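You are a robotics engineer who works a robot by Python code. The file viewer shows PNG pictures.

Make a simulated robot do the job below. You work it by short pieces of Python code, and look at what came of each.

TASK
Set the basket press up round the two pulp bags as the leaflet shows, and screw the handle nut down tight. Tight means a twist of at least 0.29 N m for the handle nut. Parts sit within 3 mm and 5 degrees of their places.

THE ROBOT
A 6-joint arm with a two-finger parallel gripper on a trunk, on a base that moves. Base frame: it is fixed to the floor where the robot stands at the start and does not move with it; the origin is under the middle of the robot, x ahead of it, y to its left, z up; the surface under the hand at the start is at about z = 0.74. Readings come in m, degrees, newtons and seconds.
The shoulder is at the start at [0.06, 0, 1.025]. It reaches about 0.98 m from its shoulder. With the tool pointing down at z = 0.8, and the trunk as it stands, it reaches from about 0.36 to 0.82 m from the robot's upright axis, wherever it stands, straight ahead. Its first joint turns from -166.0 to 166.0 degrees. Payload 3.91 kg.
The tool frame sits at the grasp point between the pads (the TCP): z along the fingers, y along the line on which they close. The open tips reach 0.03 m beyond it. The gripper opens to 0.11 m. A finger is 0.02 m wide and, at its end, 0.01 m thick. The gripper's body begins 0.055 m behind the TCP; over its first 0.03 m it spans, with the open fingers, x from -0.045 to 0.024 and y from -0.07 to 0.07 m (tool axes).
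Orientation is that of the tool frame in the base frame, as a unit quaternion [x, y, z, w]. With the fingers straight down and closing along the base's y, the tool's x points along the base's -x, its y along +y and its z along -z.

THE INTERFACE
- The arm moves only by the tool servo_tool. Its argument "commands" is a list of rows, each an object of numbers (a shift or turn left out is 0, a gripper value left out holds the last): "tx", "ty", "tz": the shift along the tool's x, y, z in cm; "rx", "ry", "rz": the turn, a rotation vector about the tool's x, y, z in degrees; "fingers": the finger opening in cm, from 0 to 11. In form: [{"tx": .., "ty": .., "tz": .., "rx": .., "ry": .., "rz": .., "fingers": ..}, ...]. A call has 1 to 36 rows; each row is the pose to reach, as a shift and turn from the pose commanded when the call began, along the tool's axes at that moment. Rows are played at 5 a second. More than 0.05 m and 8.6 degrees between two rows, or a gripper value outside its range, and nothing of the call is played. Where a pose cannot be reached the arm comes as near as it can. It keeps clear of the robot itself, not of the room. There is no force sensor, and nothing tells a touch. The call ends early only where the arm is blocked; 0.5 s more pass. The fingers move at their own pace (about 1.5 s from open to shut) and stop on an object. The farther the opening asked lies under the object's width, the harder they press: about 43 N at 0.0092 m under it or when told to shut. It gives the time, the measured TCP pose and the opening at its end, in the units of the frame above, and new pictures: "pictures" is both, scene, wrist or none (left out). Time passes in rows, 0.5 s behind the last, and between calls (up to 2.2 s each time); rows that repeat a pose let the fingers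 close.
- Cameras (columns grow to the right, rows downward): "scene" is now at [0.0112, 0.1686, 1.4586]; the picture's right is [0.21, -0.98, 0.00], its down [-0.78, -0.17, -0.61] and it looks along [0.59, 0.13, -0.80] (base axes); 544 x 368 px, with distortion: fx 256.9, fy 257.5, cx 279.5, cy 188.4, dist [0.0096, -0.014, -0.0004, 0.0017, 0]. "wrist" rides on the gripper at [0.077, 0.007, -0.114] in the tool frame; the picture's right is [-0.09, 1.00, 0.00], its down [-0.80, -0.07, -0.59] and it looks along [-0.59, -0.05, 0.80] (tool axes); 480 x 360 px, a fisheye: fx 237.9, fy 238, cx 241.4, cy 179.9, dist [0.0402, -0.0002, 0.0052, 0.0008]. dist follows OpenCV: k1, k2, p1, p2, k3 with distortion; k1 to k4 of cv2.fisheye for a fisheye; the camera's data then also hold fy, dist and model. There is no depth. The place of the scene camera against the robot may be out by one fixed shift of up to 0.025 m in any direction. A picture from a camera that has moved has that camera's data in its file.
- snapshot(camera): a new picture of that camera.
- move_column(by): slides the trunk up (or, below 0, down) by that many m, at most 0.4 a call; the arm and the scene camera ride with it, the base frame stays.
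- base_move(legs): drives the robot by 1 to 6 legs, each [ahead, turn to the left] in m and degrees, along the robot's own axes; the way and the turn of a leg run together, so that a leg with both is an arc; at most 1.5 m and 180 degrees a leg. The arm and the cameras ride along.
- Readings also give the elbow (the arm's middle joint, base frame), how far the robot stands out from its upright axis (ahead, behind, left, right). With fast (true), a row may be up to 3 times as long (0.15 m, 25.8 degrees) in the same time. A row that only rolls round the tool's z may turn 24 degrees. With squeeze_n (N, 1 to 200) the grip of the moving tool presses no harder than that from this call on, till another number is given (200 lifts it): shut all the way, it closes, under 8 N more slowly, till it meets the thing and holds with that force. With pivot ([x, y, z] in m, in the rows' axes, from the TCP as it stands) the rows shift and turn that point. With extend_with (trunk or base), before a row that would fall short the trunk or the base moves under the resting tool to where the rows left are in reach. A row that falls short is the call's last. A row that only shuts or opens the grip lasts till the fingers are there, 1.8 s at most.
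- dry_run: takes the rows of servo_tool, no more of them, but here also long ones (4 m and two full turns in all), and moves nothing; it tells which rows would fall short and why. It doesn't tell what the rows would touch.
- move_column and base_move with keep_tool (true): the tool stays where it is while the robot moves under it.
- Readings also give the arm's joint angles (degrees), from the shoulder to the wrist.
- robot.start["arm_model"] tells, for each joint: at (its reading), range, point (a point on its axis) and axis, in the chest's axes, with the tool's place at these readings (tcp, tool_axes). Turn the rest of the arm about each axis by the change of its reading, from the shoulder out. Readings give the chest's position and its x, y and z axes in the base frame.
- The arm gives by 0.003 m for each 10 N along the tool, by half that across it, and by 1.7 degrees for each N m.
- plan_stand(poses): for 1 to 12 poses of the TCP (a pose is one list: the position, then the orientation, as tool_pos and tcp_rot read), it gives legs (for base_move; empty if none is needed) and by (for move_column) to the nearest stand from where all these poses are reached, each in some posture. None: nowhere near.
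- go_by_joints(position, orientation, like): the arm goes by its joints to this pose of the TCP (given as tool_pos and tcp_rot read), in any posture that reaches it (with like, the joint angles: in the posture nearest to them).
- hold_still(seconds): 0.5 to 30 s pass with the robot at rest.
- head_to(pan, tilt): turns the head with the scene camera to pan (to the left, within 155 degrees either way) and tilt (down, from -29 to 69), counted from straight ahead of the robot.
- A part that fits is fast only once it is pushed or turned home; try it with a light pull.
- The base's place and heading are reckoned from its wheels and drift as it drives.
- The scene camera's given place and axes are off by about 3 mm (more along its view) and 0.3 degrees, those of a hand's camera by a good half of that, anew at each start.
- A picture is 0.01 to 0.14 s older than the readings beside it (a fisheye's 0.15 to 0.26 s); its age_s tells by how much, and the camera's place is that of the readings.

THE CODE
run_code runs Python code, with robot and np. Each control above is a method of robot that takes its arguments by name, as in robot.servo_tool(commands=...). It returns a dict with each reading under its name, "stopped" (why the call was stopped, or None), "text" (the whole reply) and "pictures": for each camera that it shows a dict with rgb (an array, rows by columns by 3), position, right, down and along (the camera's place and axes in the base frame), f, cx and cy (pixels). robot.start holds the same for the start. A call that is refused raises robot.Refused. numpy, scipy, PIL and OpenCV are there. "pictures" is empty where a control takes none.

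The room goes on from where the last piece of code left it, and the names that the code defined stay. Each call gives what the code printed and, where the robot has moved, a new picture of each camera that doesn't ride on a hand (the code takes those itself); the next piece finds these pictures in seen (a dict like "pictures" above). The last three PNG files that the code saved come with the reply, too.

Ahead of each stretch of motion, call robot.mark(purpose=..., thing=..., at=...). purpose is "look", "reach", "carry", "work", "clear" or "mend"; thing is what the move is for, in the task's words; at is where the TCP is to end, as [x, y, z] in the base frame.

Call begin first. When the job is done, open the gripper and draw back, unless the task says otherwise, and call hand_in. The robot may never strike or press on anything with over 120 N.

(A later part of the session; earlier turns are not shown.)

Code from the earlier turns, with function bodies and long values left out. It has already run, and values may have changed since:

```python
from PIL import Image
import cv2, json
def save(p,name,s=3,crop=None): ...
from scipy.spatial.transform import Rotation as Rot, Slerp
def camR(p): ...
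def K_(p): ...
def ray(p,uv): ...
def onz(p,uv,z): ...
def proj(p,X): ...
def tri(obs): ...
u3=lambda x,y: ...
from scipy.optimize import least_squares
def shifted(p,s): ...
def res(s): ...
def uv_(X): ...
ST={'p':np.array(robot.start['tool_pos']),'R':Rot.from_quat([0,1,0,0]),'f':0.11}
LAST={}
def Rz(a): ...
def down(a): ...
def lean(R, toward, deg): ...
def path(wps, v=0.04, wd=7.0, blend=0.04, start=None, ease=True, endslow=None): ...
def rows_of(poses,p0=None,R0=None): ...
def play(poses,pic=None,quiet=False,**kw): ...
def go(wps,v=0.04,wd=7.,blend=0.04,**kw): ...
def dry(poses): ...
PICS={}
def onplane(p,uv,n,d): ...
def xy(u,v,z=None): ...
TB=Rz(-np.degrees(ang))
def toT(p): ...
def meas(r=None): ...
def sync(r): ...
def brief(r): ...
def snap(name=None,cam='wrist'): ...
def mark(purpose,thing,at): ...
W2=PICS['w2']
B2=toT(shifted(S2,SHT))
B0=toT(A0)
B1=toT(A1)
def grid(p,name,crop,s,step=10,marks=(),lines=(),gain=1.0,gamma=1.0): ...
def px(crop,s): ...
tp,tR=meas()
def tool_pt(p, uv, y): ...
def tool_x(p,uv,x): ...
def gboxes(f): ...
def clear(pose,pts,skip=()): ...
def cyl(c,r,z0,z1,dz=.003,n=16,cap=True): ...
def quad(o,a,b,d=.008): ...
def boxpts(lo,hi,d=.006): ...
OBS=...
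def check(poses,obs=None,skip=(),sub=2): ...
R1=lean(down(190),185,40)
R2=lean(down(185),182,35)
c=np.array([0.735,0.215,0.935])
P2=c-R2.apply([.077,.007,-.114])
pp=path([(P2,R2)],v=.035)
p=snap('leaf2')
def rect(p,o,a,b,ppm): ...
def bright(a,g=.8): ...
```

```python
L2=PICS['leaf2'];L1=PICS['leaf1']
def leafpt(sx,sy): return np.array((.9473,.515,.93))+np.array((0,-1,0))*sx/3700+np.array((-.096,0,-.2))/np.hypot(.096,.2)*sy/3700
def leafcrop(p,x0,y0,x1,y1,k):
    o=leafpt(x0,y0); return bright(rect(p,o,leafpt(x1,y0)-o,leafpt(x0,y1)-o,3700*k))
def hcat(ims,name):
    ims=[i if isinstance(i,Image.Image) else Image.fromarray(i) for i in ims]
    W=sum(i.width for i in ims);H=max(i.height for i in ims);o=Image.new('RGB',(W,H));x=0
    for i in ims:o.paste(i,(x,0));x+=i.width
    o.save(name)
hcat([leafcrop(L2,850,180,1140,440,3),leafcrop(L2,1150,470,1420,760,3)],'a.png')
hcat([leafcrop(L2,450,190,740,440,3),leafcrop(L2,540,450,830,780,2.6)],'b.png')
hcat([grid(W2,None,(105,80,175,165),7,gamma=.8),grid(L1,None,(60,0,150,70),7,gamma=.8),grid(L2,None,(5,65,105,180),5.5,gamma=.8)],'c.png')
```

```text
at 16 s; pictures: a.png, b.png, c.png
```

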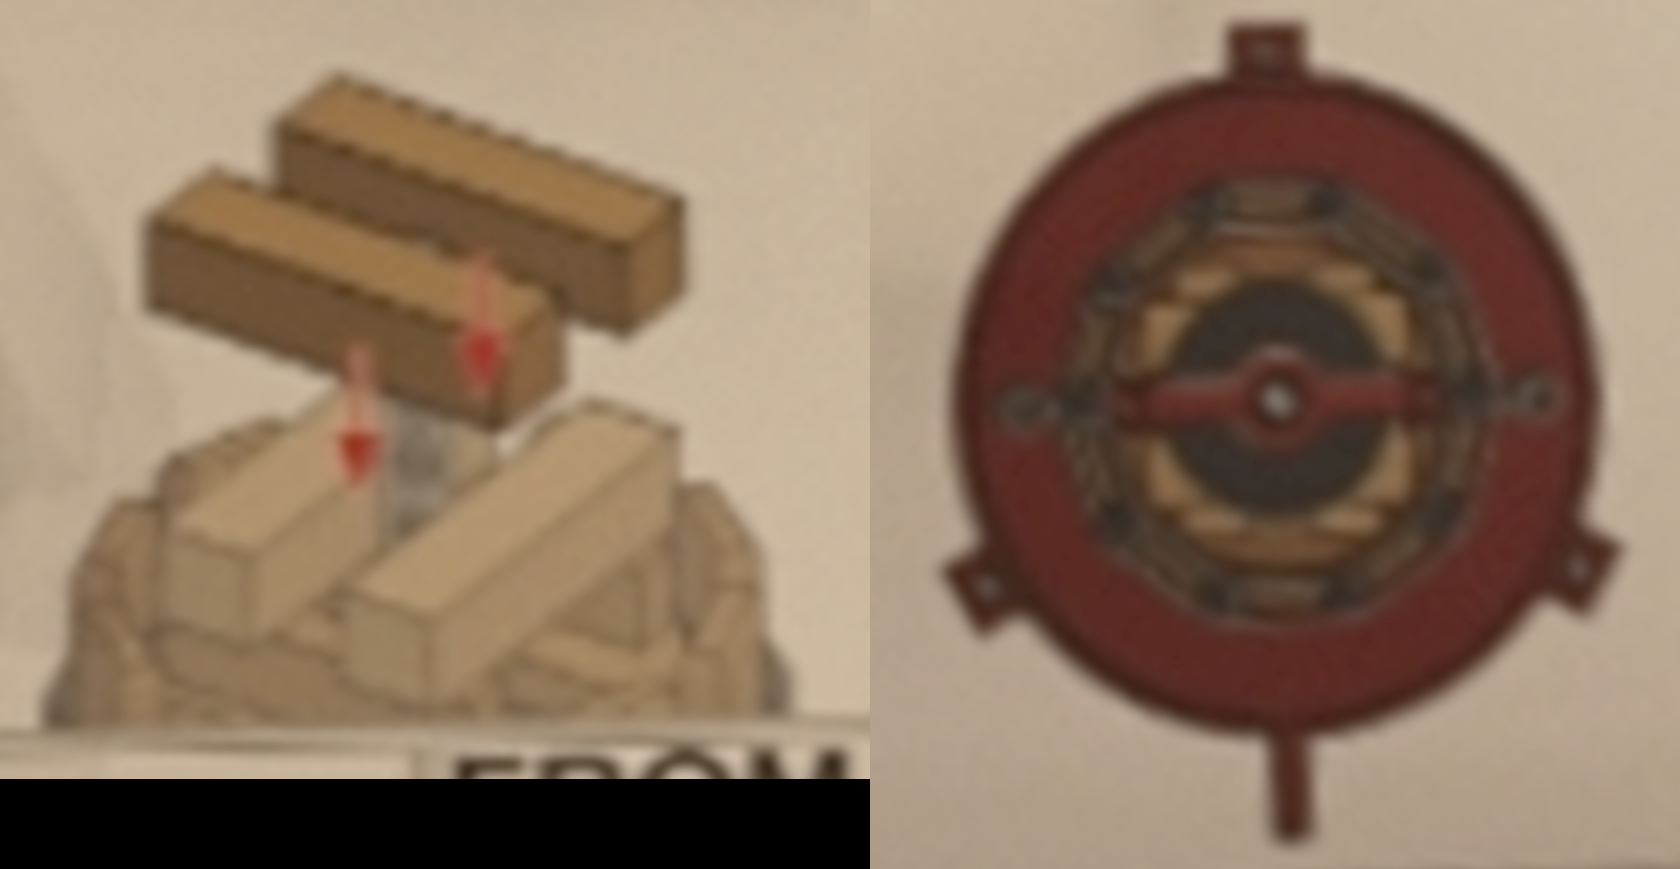

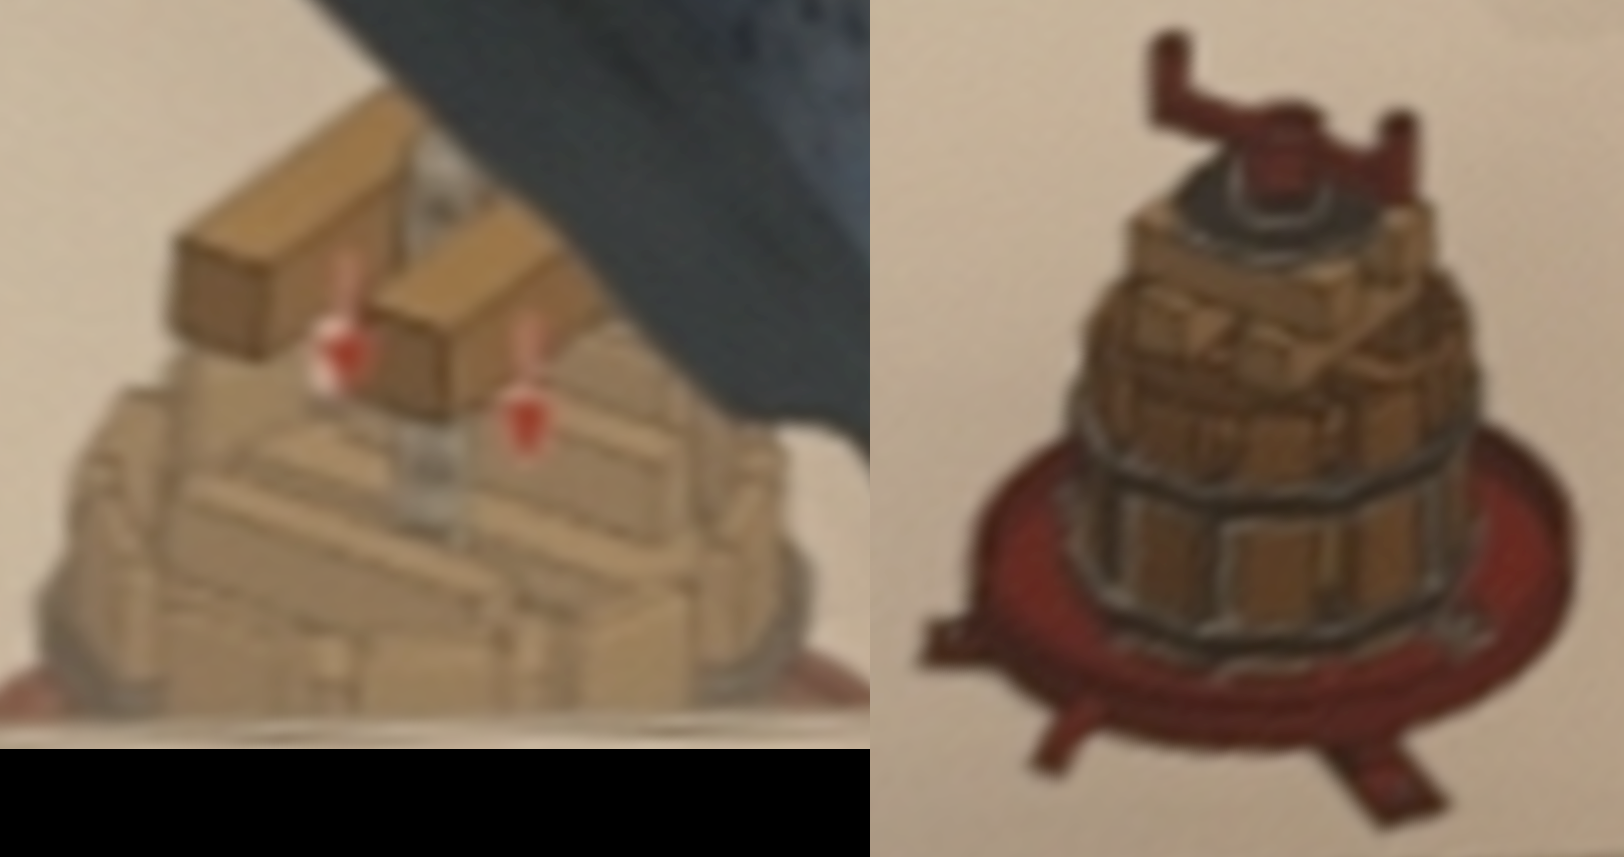

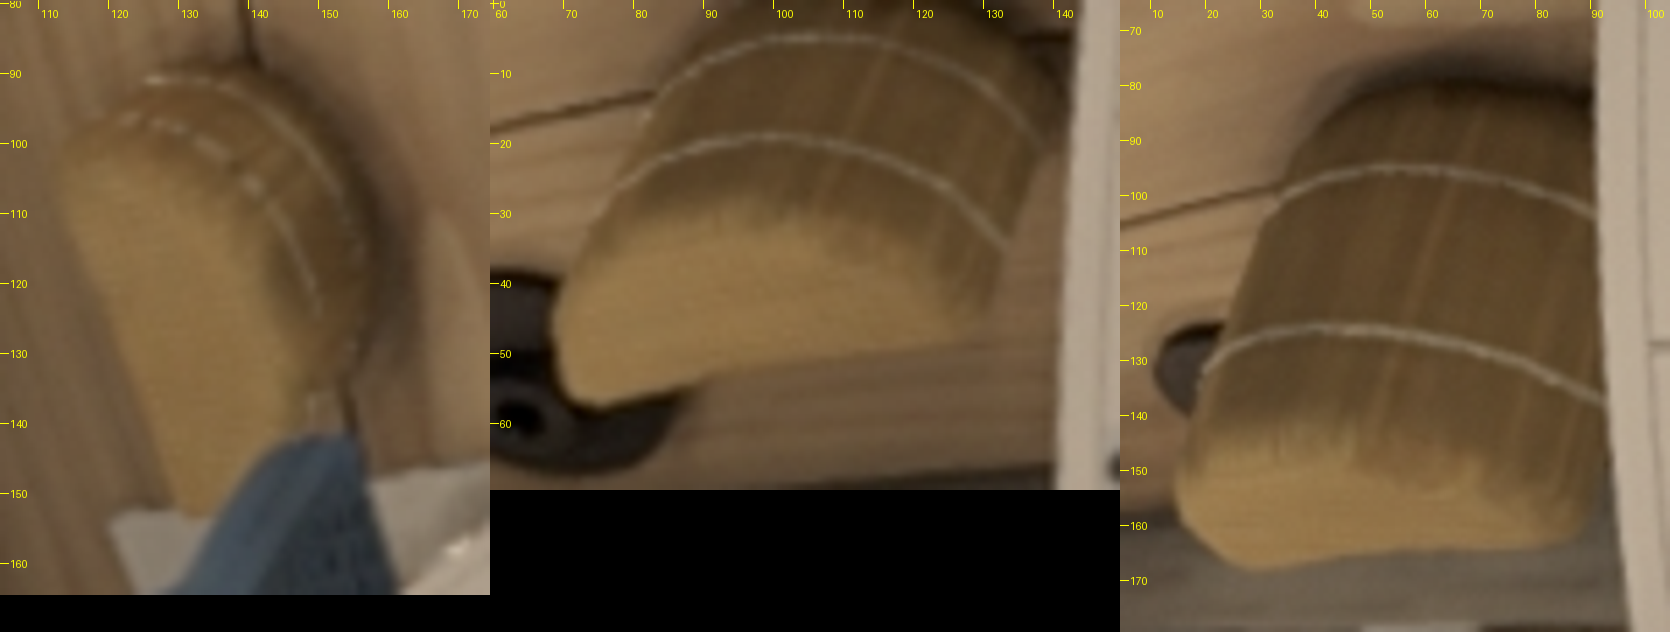

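```python
f2=px((5,65),5.5);f1=px((60,0),7);fw=px((105,80),7)
up=[(L2,[f2(x-1120,y) for x,y in[(1205,372),(1260,335),(1330,327),(1420,335),(1520,365),(1600,402)]]),(L1,[f1(x-490,y) for x,y in[(618,188),(690,148),(775,136),(860,148),(945,185),(1005,245)]]),(W2,[fw(*q) for q in[(125,120),(185,132),(250,180),(300,255),(318,310)]])]
lo=[(L2,[f2(x-1120,y) for x,y in[(1282,202),(1350,175),(1430,167),(1520,185),(1595,215)]]),(L1,[f1(x-490,y) for x,y in[(655,97),(730,50),(820,37),(910,55),(990,98),(1035,142)]]),(W2,[fw(*q) for q in[(150,79),(210,84),(285,130),(340,205)]])]
def curve_res(p,uvs,C):
    q=proj(p,C); a=q[:-1];b=q[1:];d=b-a;out=[]
    for uv in uvs:
        t=np.clip(((uv-a)*d).sum(1)/np.maximum((d*d).sum(1),1e-12),0,1); e=uv-(a+d*t[:,None]); n=np.linalg.norm(e,axis=1); i=n.argmin()
        out.append(n[i]*np.sign(d[i,0]*e[i,1]-d[i,1]*e[i,0]))
    return out
def circ(c,r,z,a0=0,a1=360,n=90):
    t=np.radians(np.linspace(a0,a1,n)); return np.c_[c[0]+r*np.cos(t),c[1]+r*np.sin(t),np.full(n,z)]
def rs(x):
    o=[]
    for G,z in((up,x[3]),(lo,x[4])):
        for p,u in G: o+=curve_res(p,np.array(u),circ(x[:2],x[2],z,80,280))
    return o
o=least_squares(rs,[.99,-.01,.06,.80,.765],x_scale=.01); print(o.x,np.round(o.fun,1))
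print('flat edge top')
for z in (.82,.83,.84):
    print(z,onz(L1,[f1(600-490,408),f1(720-490,375),f1(950-490,340)],z)[:,:2].ravel(),onz(L2,[f2(1250-1120,570),f2(1400-1120,551),f2(1560-1120,545)],z)[:,:2].ravel(),onz(W2,[fw(62,200),fw(120,350),fw(178,510)],z)[:,:2].ravel())
hcat([grid(W2,None,(215,70,365,205),7,gamma=.8),grid(B2,None,(195,160,305,280),6,gamma=.8)],'a.png')
```

```text
[ 0.9667 -0.0074  0.0629  0.8117  0.7725] [ 1.6  0.6  0.3  0.4 -0.3 -0.8  1.3  0.9  0.9  1.   1.1 -0.1 -0.  -0.3 -1.8 -3.1 -3.4  0.5 -0.3  0.6  0.3  0.1  1.8  0.9  0.5  0.1 -0.3 -0.5  0.6
 -0.1 -2.  -3.2]
flat edge top
0.82 [ 0.9786 -0.0791  0.9726 -0.0371  0.9695  0.0318] [ 1.0071 -0.1244  0.9994 -0.0526  1.0008  0.003 ] [ 0.9781 -0.0516  0.9748 -0.0029  0.9738  0.0527]
0.83 [ 0.9684 -0.0697  0.9627 -0.0291  0.9596  0.0375] [ 0.9832 -0.0948  0.9762 -0.0292  0.9775  0.0216] [ 0.9718 -0.0543  0.9686 -0.0067  0.9676  0.0476]
0.84 [ 0.9582 -0.0604  0.9527 -0.0211  0.9497  0.0433] [ 0.9594 -0.0652  0.953  -0.0059  0.9542  0.0402] [ 0.9656 -0.057   0.9624 -0.0106  0.9614  0.0425]
at 16 s; pictures: a.png
```

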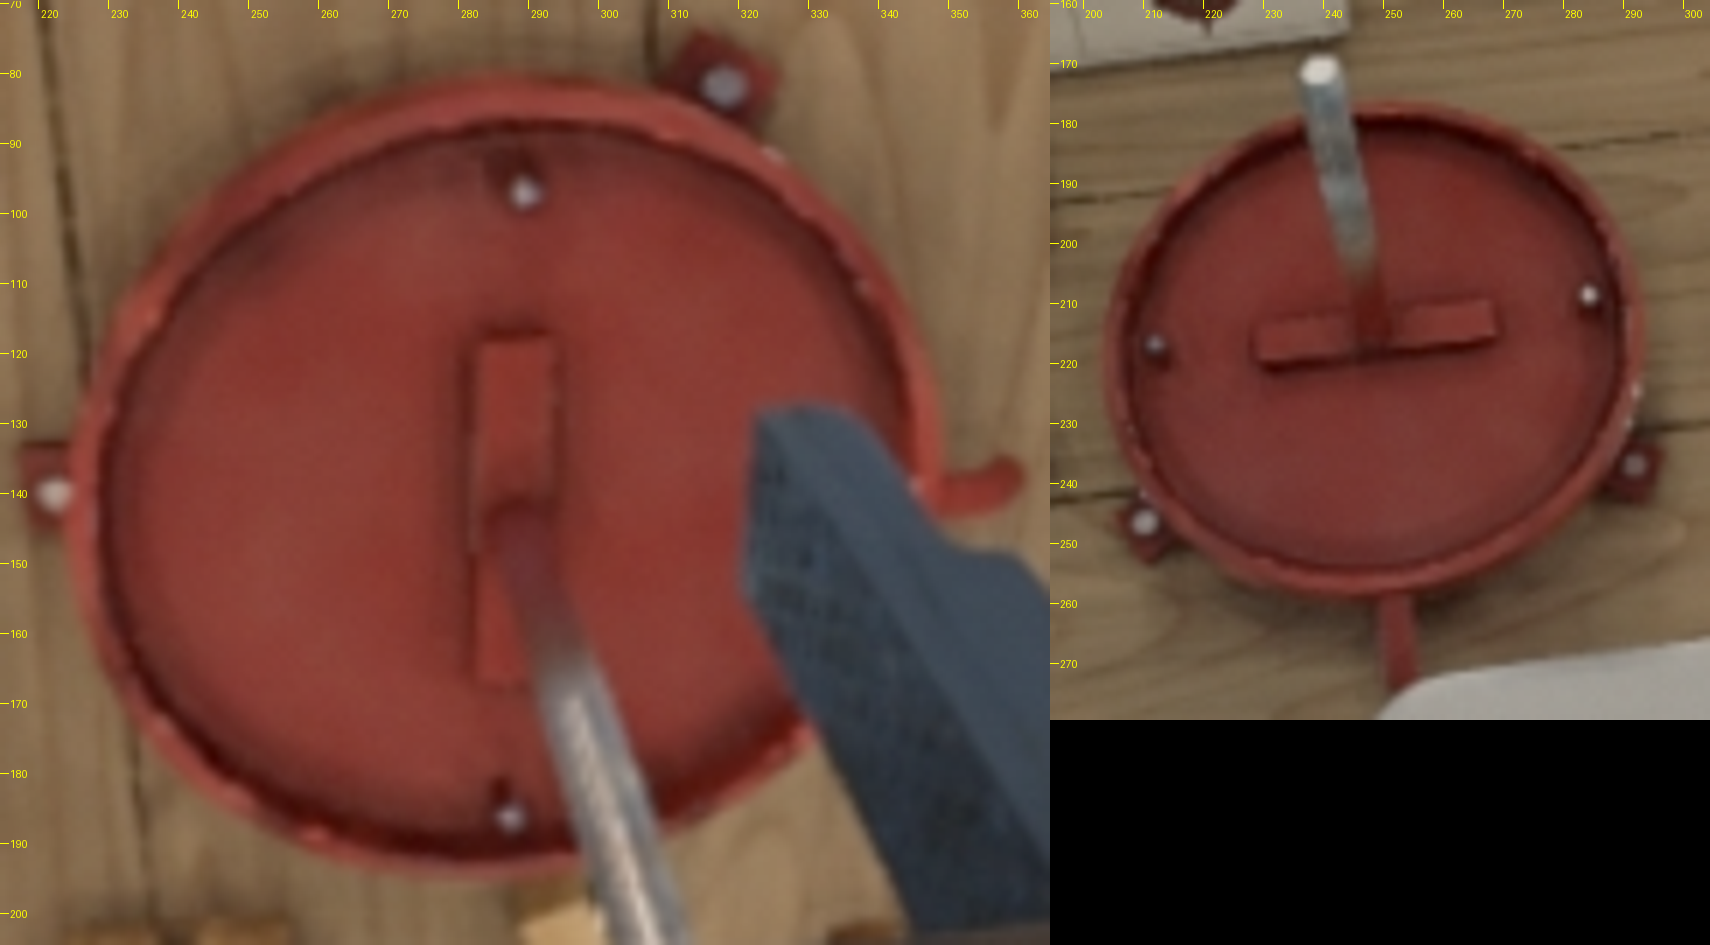

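```python
for k in ('w2','leaf1','leaf2'):
    p=PICS[k];tp,tR=p['tool'][:2]; print(k,tR.inv().apply(p['position']-tp),tR.inv().apply(camR(p).T).ravel())
RB1=lean(down(90),270,8)
P=[0.93,-0.04,0.925]
pp=path([([0.825,0.17,0.96],lean(down(170),185,28)),([0.84,0.0,0.975],lean(down(115),220,14),.085),(P,RB1,.078)],blend=.05)
print(len(pp),dry(pp),check(pp))
```

```text
w2 [ 0.0757  0.0079 -0.115 ] [-0.0891  0.996   0.0008 -0.8005 -0.0712 -0.5951 -0.5927 -0.0537  0.8036]
leaf1 [ 0.0784  0.0082 -0.1148] [-0.0882  0.9962 -0.0029 -0.8005 -0.0726 -0.5949 -0.5928 -0.0502  0.8037]
leaf2 [ 0.0779  0.0091 -0.1145] [-0.0866  0.9962 -0.0026 -0.8002 -0.0711 -0.5954 -0.5935 -0.0494  0.8034]
17 every row is in reach {'leaflet': (26.4, 'tip-', 0), 'rack': (22.8, 'fin+', 0)}
at 16 s; pictures: scene
```

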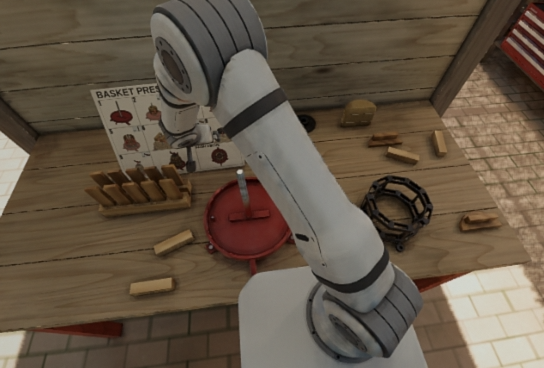

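```python
mark('reach','pulp bag',[0.93,-0.04,0.84])
play(pp)
p=snap('bag1a'); 
def dshape(c,yaw,z,R=.063,d0=.009):
    # c: middle of the flat face; yaw: azimuth toward the round side
    t=np.linspace(-np.arccos(d0/R),np.arccos(d0/R),25); q=np.c_[R*np.cos(t)-d0,R*np.sin(t),np.zeros(25)]; q=np.r_[q,q[:1]]
    return Rz(yaw).apply(q)+[c[0],c[1],z]
grid(p,'w.png',(60,0,420,230),4.5,step=20,gamma=.9,lines=[dshape((.958,-.007),180,.835)])
tp,tR=p['tool'][:2]; print(tR.inv().apply(p['position']-tp))
```

```text
t 20.6 pos [ 0.9308 -0.0392  0.9263] err mm [0.8 0.8 1.3] deg [ 0.2 -0.   0.2] open 0.0782 J [-3.5, 43.8, 0.0, 85.7, 10.6, 50.4, 87.3] chestz 1.0737  
[ 0.078   0.0065 -0.1153]
at 21 s; pictures: scene, w.png
```

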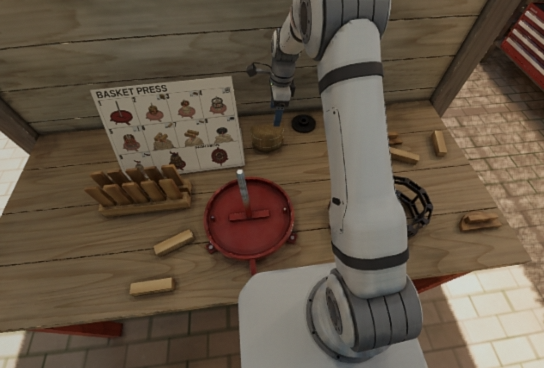

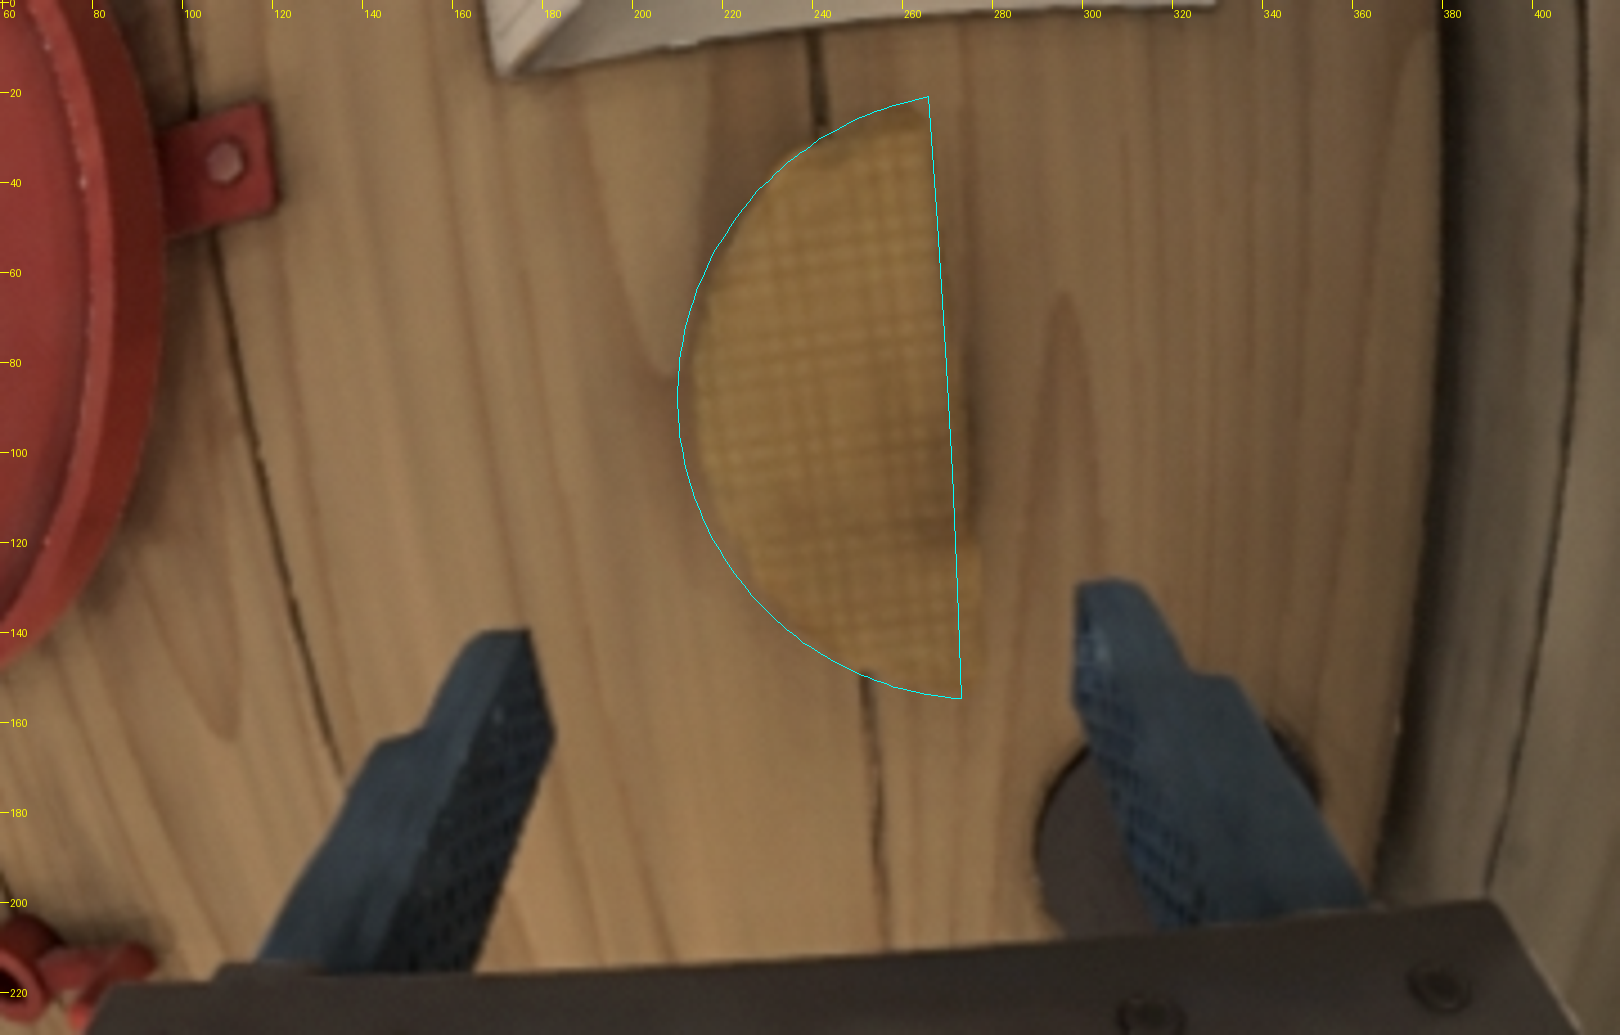

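```python
from PIL import ImageDraw
def chroma(p,kind='y'):
    a=cv2.GaussianBlur(p['rgb'].astype(np.float32),(0,0),.7)+3
    c=np.log(a[...,1]/a[...,2]) if kind=='y' else np.log(a[...,0]/a[...,1])
    return c
def top(p,c,half,z,ppm=5000,img=None,lines=(),marks=(),step=.01,g=.8,name=None,gain=1.1):
    # view from above: up = +u, left = +v
    hu,hv=(half,half) if np.isscalar(half) else half
    q=dict(p)
    if img is not None: q['rgb']=img
    a=rect(q,(c[0]+hu,c[1]+hv,z),(0,-2*hv,0),(-2*hu,0,0),ppm)
    if a.ndim==2:
        lo,hi=np.percentile(a,[2,98]); a=(np.clip((a-lo)/(hi-lo),0,1)*255).astype(np.uint8); a=np.dstack([a]*3)
    else: a=(np.clip((a/255.)**g*gain,0,1)*255).astype(np.uint8)
    im=Image.fromarray(a); d=ImageDraw.Draw(im); T=lambda X:((c[1]+hv-X[1])*ppm,(c[0]+hu-X[0])*ppm)
    for v in np.arange(np.ceil((c[1]-hv)/step),(c[1]+hv)/step)*step:
        x=T((0,v))[0]; d.line([(x,0),(x,8)],fill='yellow'); d.text((x-8,9),'%d'%round(v*1000),fill='yellow')
    for u in np.arange(np.ceil((c[0]-hu)/step),(c[0]+hu)/step)*step:
        y=T((u,0))[1]; d.line([(0,y),(8,y)],fill='yellow'); d.text((10,y-5),'%d'%round(u*1000),fill='yellow')
    o=p['position']; pz=lambda X: o+(np.array(X)-o)*(z-o[2])/(X[2]-o[2])
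    for l in lines: d.line([T(pz(X)) for X in l],fill=(0,255,255),width=1)
    for m in marks:
        x,y=T(pz(m)); d.line([(x-5,y),(x+5,y)],fill='cyan'); d.line([(x,y-5),(x,y+5)],fill='cyan')
    if name: im.save(name)
    return im
p=PICS['bag1a']; print(p['position'])
hcat([top(p,(.935,-.007),(.045,.08),.83,5000,img=chroma(p)),top(p,(.935,-.007),(.045,.08),.83,5000)],'a.png')
hcat([top(L1,(.935,-.007),(.06,.08),.835,5000,img=chroma(L1)),top(W2,(.935,-.007),(.06,.08),.835,5000,img=chroma(W2))],'b.png')
print('bolt far',tri([(p,px((60,0),4.5)(225,163)),(W2,px((215,70),7)(55,493))]))
print('leaf corner',tri([(p,px((60,0),4.5)(500,76)),(L2,px((0,0),3.4)(320,104)),(W2,u3(567,438))]))
```

```text
[0.9371 0.0217 1.0515]
bolt far (array([0.7744, 0.0787, 0.7583]), [array([1.5, 1.8]), array([0.6, 1.2])])
leaf corner (array([0.8539, 0.0866, 0.75  ]), [array([0.3, 1.4]), array([2.7, 4.1]), array([ 1.8, -0.4])])
at 21 s; pictures: a.png, b.png
```

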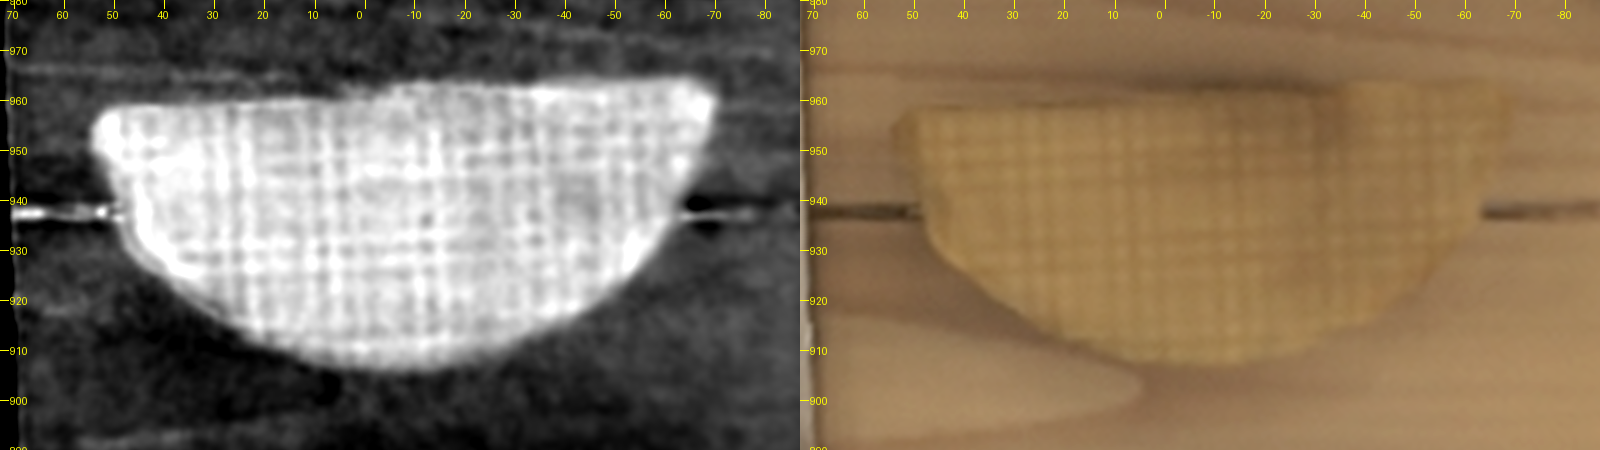

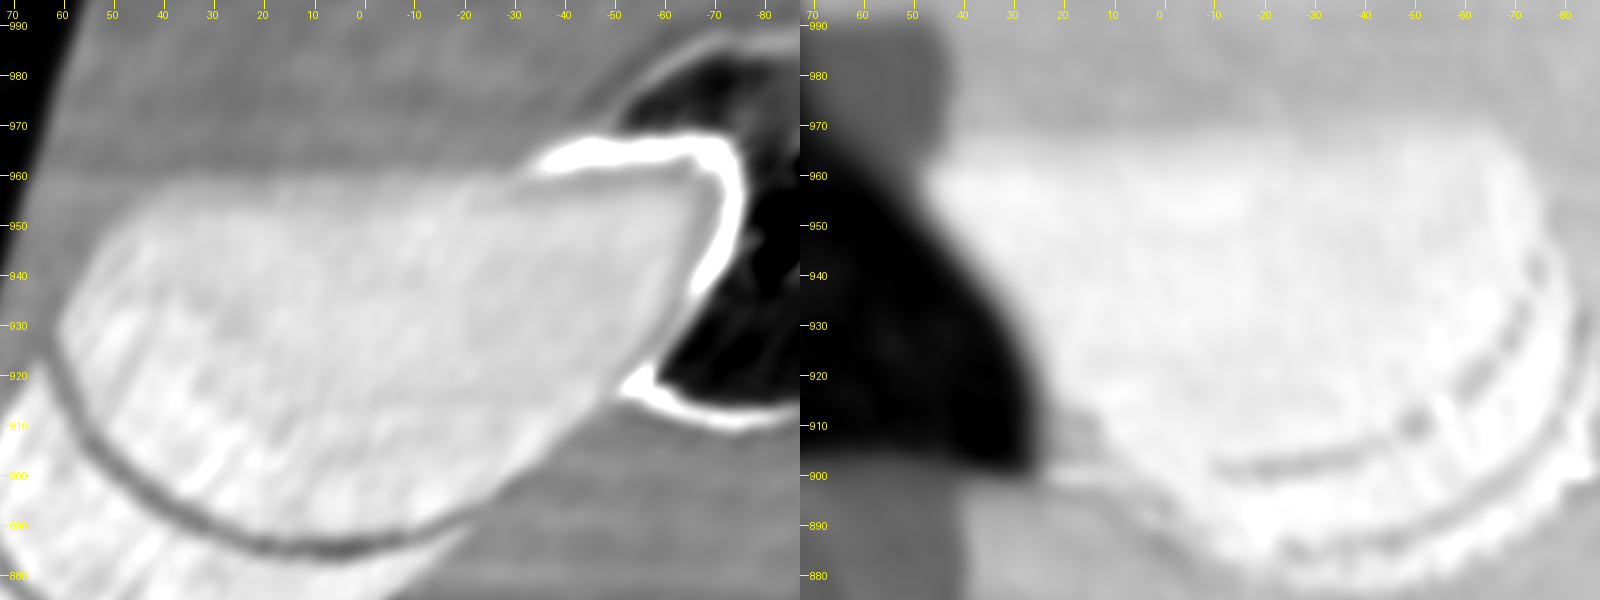

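```python
sp=np.array([.626,.083])
for th in (0,4,6,8,12):
    print(th,[ (s,round(clear((np.r_[sp+[-.012-.026,-s],.868],lean(down(90),270,th),.06),OBS['spindle'])[0]*1000,1),clear((np.r_[sp+[-.012-.026,-s],.868],lean(down(90),270,th),.06),OBS['spindle'])[1]) for s in (.028,.031,.034,.037,.04)])
```

```text
0 [(0.028, np.float64(-9.0), 'wrist'), (0.031, np.float64(-8.3), 'wrist'), (0.034, np.float64(-7.4), 'wrist'), (0.037, np.float64(-6.4), 'wrist'), (0.04, np.float64(-4.4), 'wrist')]
4 [(0.028, np.float64(-6.4), 'wrist'), (0.031, np.float64(-5.1), 'wrist'), (0.034, np.float64(-3.4), 'wrist'), (0.037, np.float64(-1.2), 'wrist'), (0.04, np.float64(1.0), 'wrist')]
6 [(0.028, np.float64(-3.9), 'wrist'), (0.031, np.float64(-2.9), 'wrist'), (0.034, np.float64(-0.2), 'wrist'), (0.037, np.float64(2.1), 'wrist'), (0.04, np.float64(5.1), 'wrist')]
8 [(0.028, np.float64(-1.8), 'wrist'), (0.031, np.float64(0.1), 'wrist'), (0.034, np.float64(3.0), 'wrist'), (0.037, np.float64(6.0), 'wrist'), (0.04, np.float64(7.3), 'cam')]
12 [(0.028, np.float64(3.0), 'tip+'), (0.031, np.float64(6.0), 'tip+'), (0.034, np.float64(7.0), 'cam'), (0.037, np.float64(7.0), 'cam'), (0.04, np.float64(7.0), 'cam')]
at 21 s; pictures: none, as the robot has not moved
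```

```python
def clear(pose,pts,skip=()):
    p,R,f=pose; q=R.inv().apply(pts-p); best=(9,None)
    for n,(lo,hi) in gboxes(f).items():
        if n[:3] in skip or n in skip: continue
        lo=np.array(lo);hi=np.array(hi)
        if n=='wrist': d=np.c_[np.hypot(q[:,0],q[:,1])-hi[0],np.abs(q[:,2]-(lo[2]+hi[2])/2)-(hi[2]-lo[2])/2]
        else: d=np.abs(q-(lo+hi)/2)-(hi-lo)/2
        s=float((np.linalg.norm(np.maximum(d,0),axis=1)+np.minimum(d.max(1),0)).min())
        if s<best[0]: best=(s,n)
    if 'arm' not in skip:
        w,e,sh=armpts(p,R)
        for n,a,b,r in (('fore',w,e,.055),('upper',e,sh,.07)):
            d=b-a;t=np.clip((pts-a)@d/(d@d),0,1); s=float(np.linalg.norm(pts-a-t[:,None]*d,axis=1).min()-r)
            if s<best[0]: best=(s,n)
    return best
def shoulder():
    c=TB.apply(LAST['chest position']); x=TB.apply(LAST['chest axes'][0]); return c+.06*x
def armpts(p,R):
    sh=shoulder(); w=p+R.apply([0,0,-.2045]); d=w-sh; L=np.linalg.norm(d); a,b=.402,.372; Lc=min(L,a+b-1e-4)
    x=(a*a-b*b+Lc*Lc)/(2*Lc); h=np.sqrt(max(a*a-x*x,0)); d=d/L; n=np.array([0,0,1.])-d*d[2]; n/=np.linalg.norm(n)
    return w,sh+d*x+n*h,sh
print(shoulder(),armpts(ST['p'],ST['R']),TB.apply(LAST['elbow']))
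for th in (0,4,6,8,12):
    print(th,[ (s,)+(lambda c:(round(c[0]*1000,1),c[1]))(clear((np.r_[sp+[-.012-.026,-s],.868],lean(down(90),270,th),.06),OBS['spindle'])) for s in (.028,.031,.034,.037,.04)])
```

```text
[ 0.3192 -0.1128  1.0737] (array([ 0.93  , -0.0685,  1.1275]), array([ 0.6229, -0.0908,  1.3362]), array([ 0.3192, -0.1128,  1.0737])) [ 0.6196 -0.0882  1.3369]
0 [(0.028, -7.0, 'white'), (0.031, -4.0, 'white'), (0.034, -1.0, 'white'), (0.037, 2.0, 'white'), (0.04, 5.0, 'white')]
4 [(0.028, -1.2, 'white'), (0.031, 1.8, 'white'), (0.034, 4.7, 'white'), (0.037, 7.7, 'white'), (0.04, 10.0, 'stalk')]
6 [(0.028, 0.9, 'rail'), (0.031, 3.9, 'rail'), (0.034, 6.9, 'rail'), (0.037, 9.9, 'rail'), (0.04, 8.6, 'cam')]
8 [(0.028, 3.0, 'rail'), (0.031, 5.9, 'rail'), (0.034, 8.9, 'cam'), (0.037, 7.8, 'cam'), (0.04, 7.3, 'cam')]
12 [(0.028, 3.0, 'tip+'), (0.031, 6.0, 'tip+'), (0.034, 7.0, 'cam'), (0.037, 7.0, 'cam'), (0.04, 7.0, 'cam')]
at 21 s; pictures: none, as the robot has not moved
```

```python
def dirv(a): return np.array([np.cos(np.radians(a)),np.sin(np.radians(a)),0])
def grip(f,n=None,rows=1,**kw):
    a=dict(kw)
    if n: a['squeeze_n']=n
    return play([(ST['p'],ST['R'],f)]*rows,**a)
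RB1=lean(down(93),273,6)
G=np.array([.9615,-.0075,.828])+.0258*dirv(183)+.034*dirv(273)
mark('reach','pulp bag',G)
go([(G+[0,0,.05],RB1,.076),(G,RB1,.074,.02)],v=.03,blend=.02)
p=snap('bag1b')
grip(0.0,30,rows=2)
q=snap('bag1c')
hcat([grid(p,None,(130,0,360,230),3.5,step=20),grid(q,None,(130,0,360,230),3.5,step=20)],'a.png')
hcat([top(x,(.935,-.007),(.05,.08),.832,5000,img=chroma(x)) for x in (p,q)],'b.png')
```

```text
t 22.2 pos [ 0.9383 -0.0431  0.8284] err mm [ 0.8 -0.3  0.4] deg [0.  0.1 0.1] open 0.0751 J [-3.9, 53.6, 0.0, 83.9, 8.8, 42.7, 85.0] chestz 1.0738  
t 24.2 pos [ 0.9388 -0.0432  0.8289] err mm [ 1.3 -0.4  0.9] deg [-0.1 -0.1 -0.1] open 0.0504 J [-3.9, 53.6, 0.0, 83.9, 8.8, 42.6, 85.1] chestz 1.0737
at 24 s; pictures: scene, a.png, b.png
```

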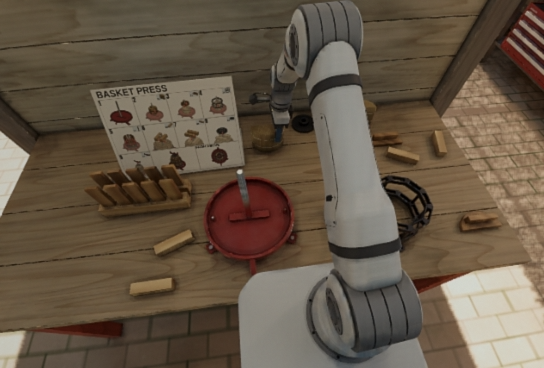

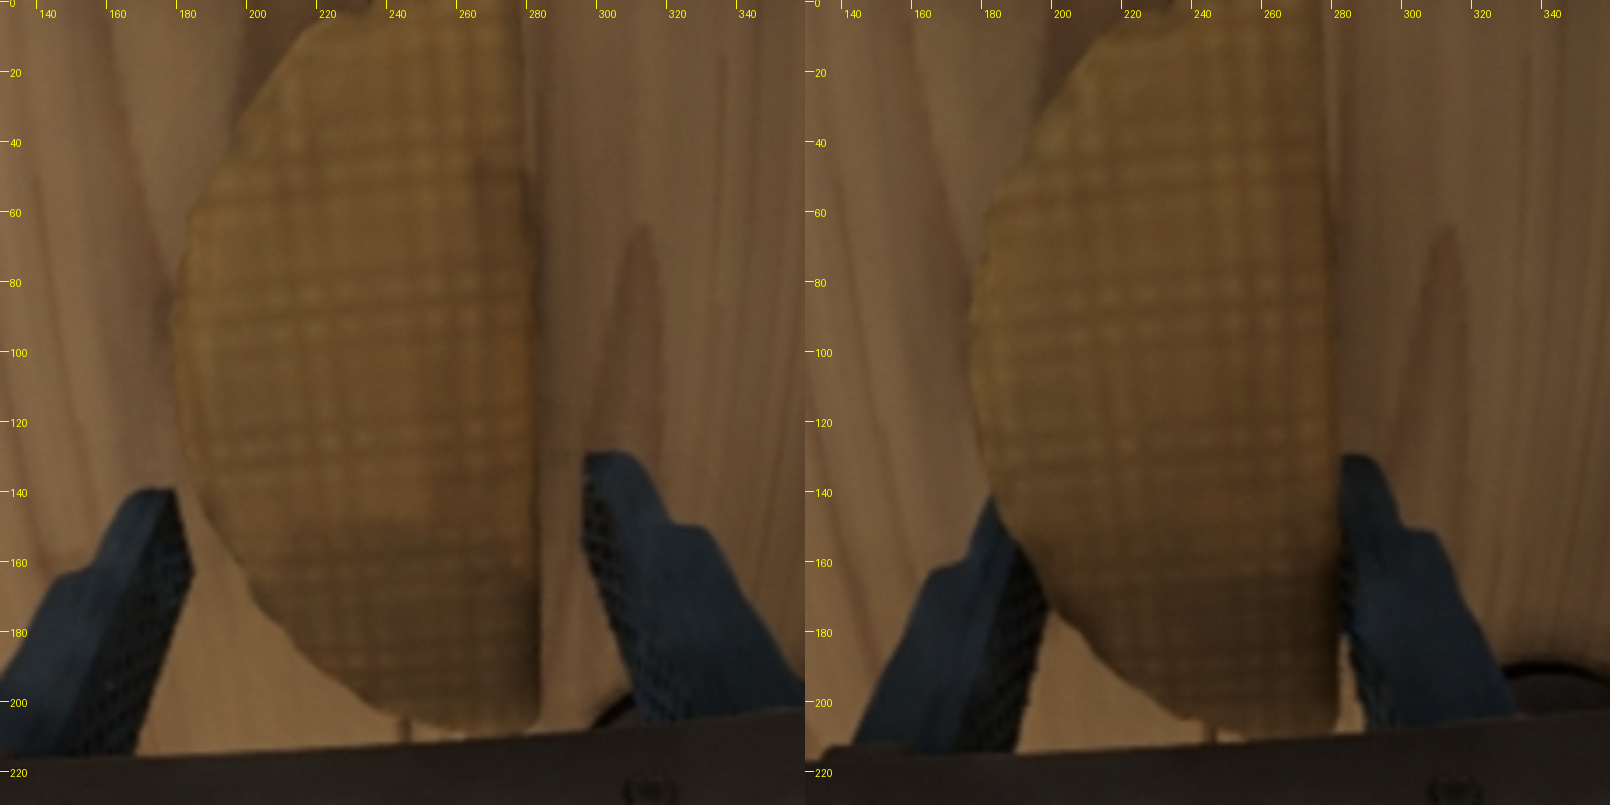

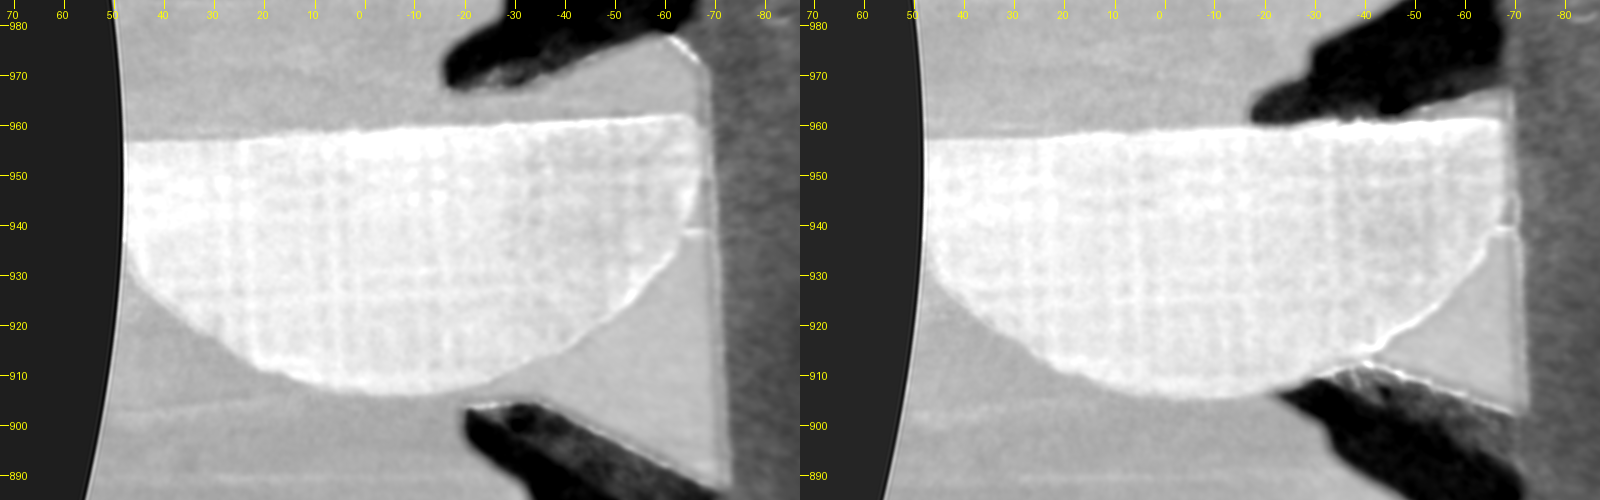

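```python
def check(poses,obs=None,skip=(),sub=2,f=None,held=None):
    out={};D=[];prev=(ST['p'],ST['R'],ST['f'])
    for q in poses:
        for t in np.arange(1,sub+1)/sub: D.append((prev[0]+(q[0]-prev[0])*t,prev[1]*Rot.from_rotvec((prev[1].inv()*q[1]).as_rotvec()*t),f if f is not None else prev[2]+(q[2]-prev[2])*t))
        prev=q
    from scipy.spatial import cKDTree
    for n in (obs or OBS):
        c=[clear(q,OBS[n],skip) for q in D]; i=int(np.argmin([x[0] for x in c]))
        if c[i][0]<0.04: out[n]=(round(float(c[i][0])*1000,1),c[i][1],i//sub)
        if held is not None:
            T=cKDTree(OBS[n]); c=[T.query(q[1].apply(held)+q[0])[0].min() for q in D]; i=int(np.argmin(c))
            if c[i]<.04: out['held/'+n]=(round(float(c[i])*1000,1),i//sub)
    return out
def intool(X): return ST['R'].inv().apply(np.array(X)-ST['p'])
def bagpts(c,yaw,z0,z1):
    d=dshape(c,yaw,0,.066,.012); d=np.concatenate([np.linspace(d[i],d[i+1],2 if i<24 else 25) for i in range(len(d)-1)])
    return np.concatenate([d+[0,0,z] for z in np.linspace(z0,z1,12)])
OBS['tray']=np.concatenate([cyl((.628,.083),r,.77,.81,.01,120,False) for r in (.13,.14)])
HB=intool(bagpts((.9595,-.0085),182.3,.74,.836)); BAGH=(intool([.9595,-.0085,.74]),ST['R'].inv().apply(dirv(182.3)))
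RP=Rz(-2.3)*RB1
H=np.array([.57,.049,.918])
pp=path([(G+[0,0,.10],None),([.72,-.06,.94],RP),([.565,-.055,.935],RP),(H,RP)],blend=[.05,.05,.05],v=.04)
print(len(pp),dry(pp),check(pp,f=.05,held=HB))
```

```text
16 would fall short: row 12, 13, 14, 15, 16 (row 12: joint 3 at its end (1 is at the shoulder); short by 0.004 m and 0.0 degrees; the last pose is in reach with the trunk moved by -0.05 m; with extend_with the robot looks for a place from which the rows are in reach) {'spindle': (6.2, 'rail', 15), 'held/spindle': (23.7, 15), 'held/leaflet': (35.7, 0), 'held/tray': (30.0, 13)}
at 24 s; pictures: scene
```

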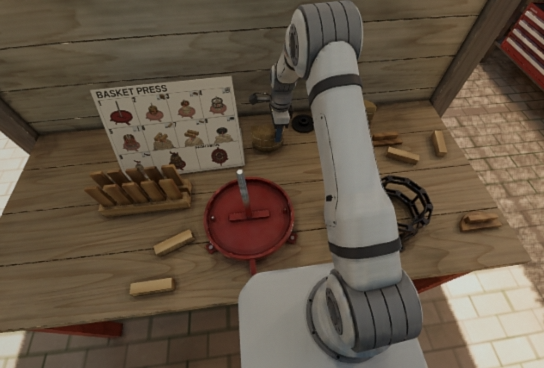

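```python
H=np.array([.578,.048,.918])
pp=path([(G+[0,0,.10],None),([.73,-.06,1.0],RP),([.575,-.055,1.03],RP),([.578,.048,1.0],RP),(H,RP,None,.03)],blend=[.05,.05,.04,.04],v=.042)
d=dry(pp);print(len(pp),d,check(pp,f=.05,held=HB))
if d.startswith('every'):
    mark('carry','pulp bag',[.59,.049,.868])
    play(pp)
    p=snap('bag1d'); s=snap('s_bag1d','scene')
    grid(p,'a.png',(0,0,480,230),3.4,step=20,gamma=.8)
    grid(s,'b.png',(180,130,330,280),6,gamma=.8)
```

```text
18 every row is in reach {'spindle': (7.3, 'rail', 16), 'held/spindle': (15.7, 16), 'held/leaflet': (35.7, 0)}
t 28.3 pos [0.5784 0.0488 0.9178] err mm [ 0.4  0.8 -0.2] deg [-0.1 -0.2  0.2] open 0.0504 J [-27.8, 13.2, 0.0, 145.9, 15.9, 18.8, 102.6] chestz 1.0737
at 28 s; pictures: scene, a.png, b.png
```

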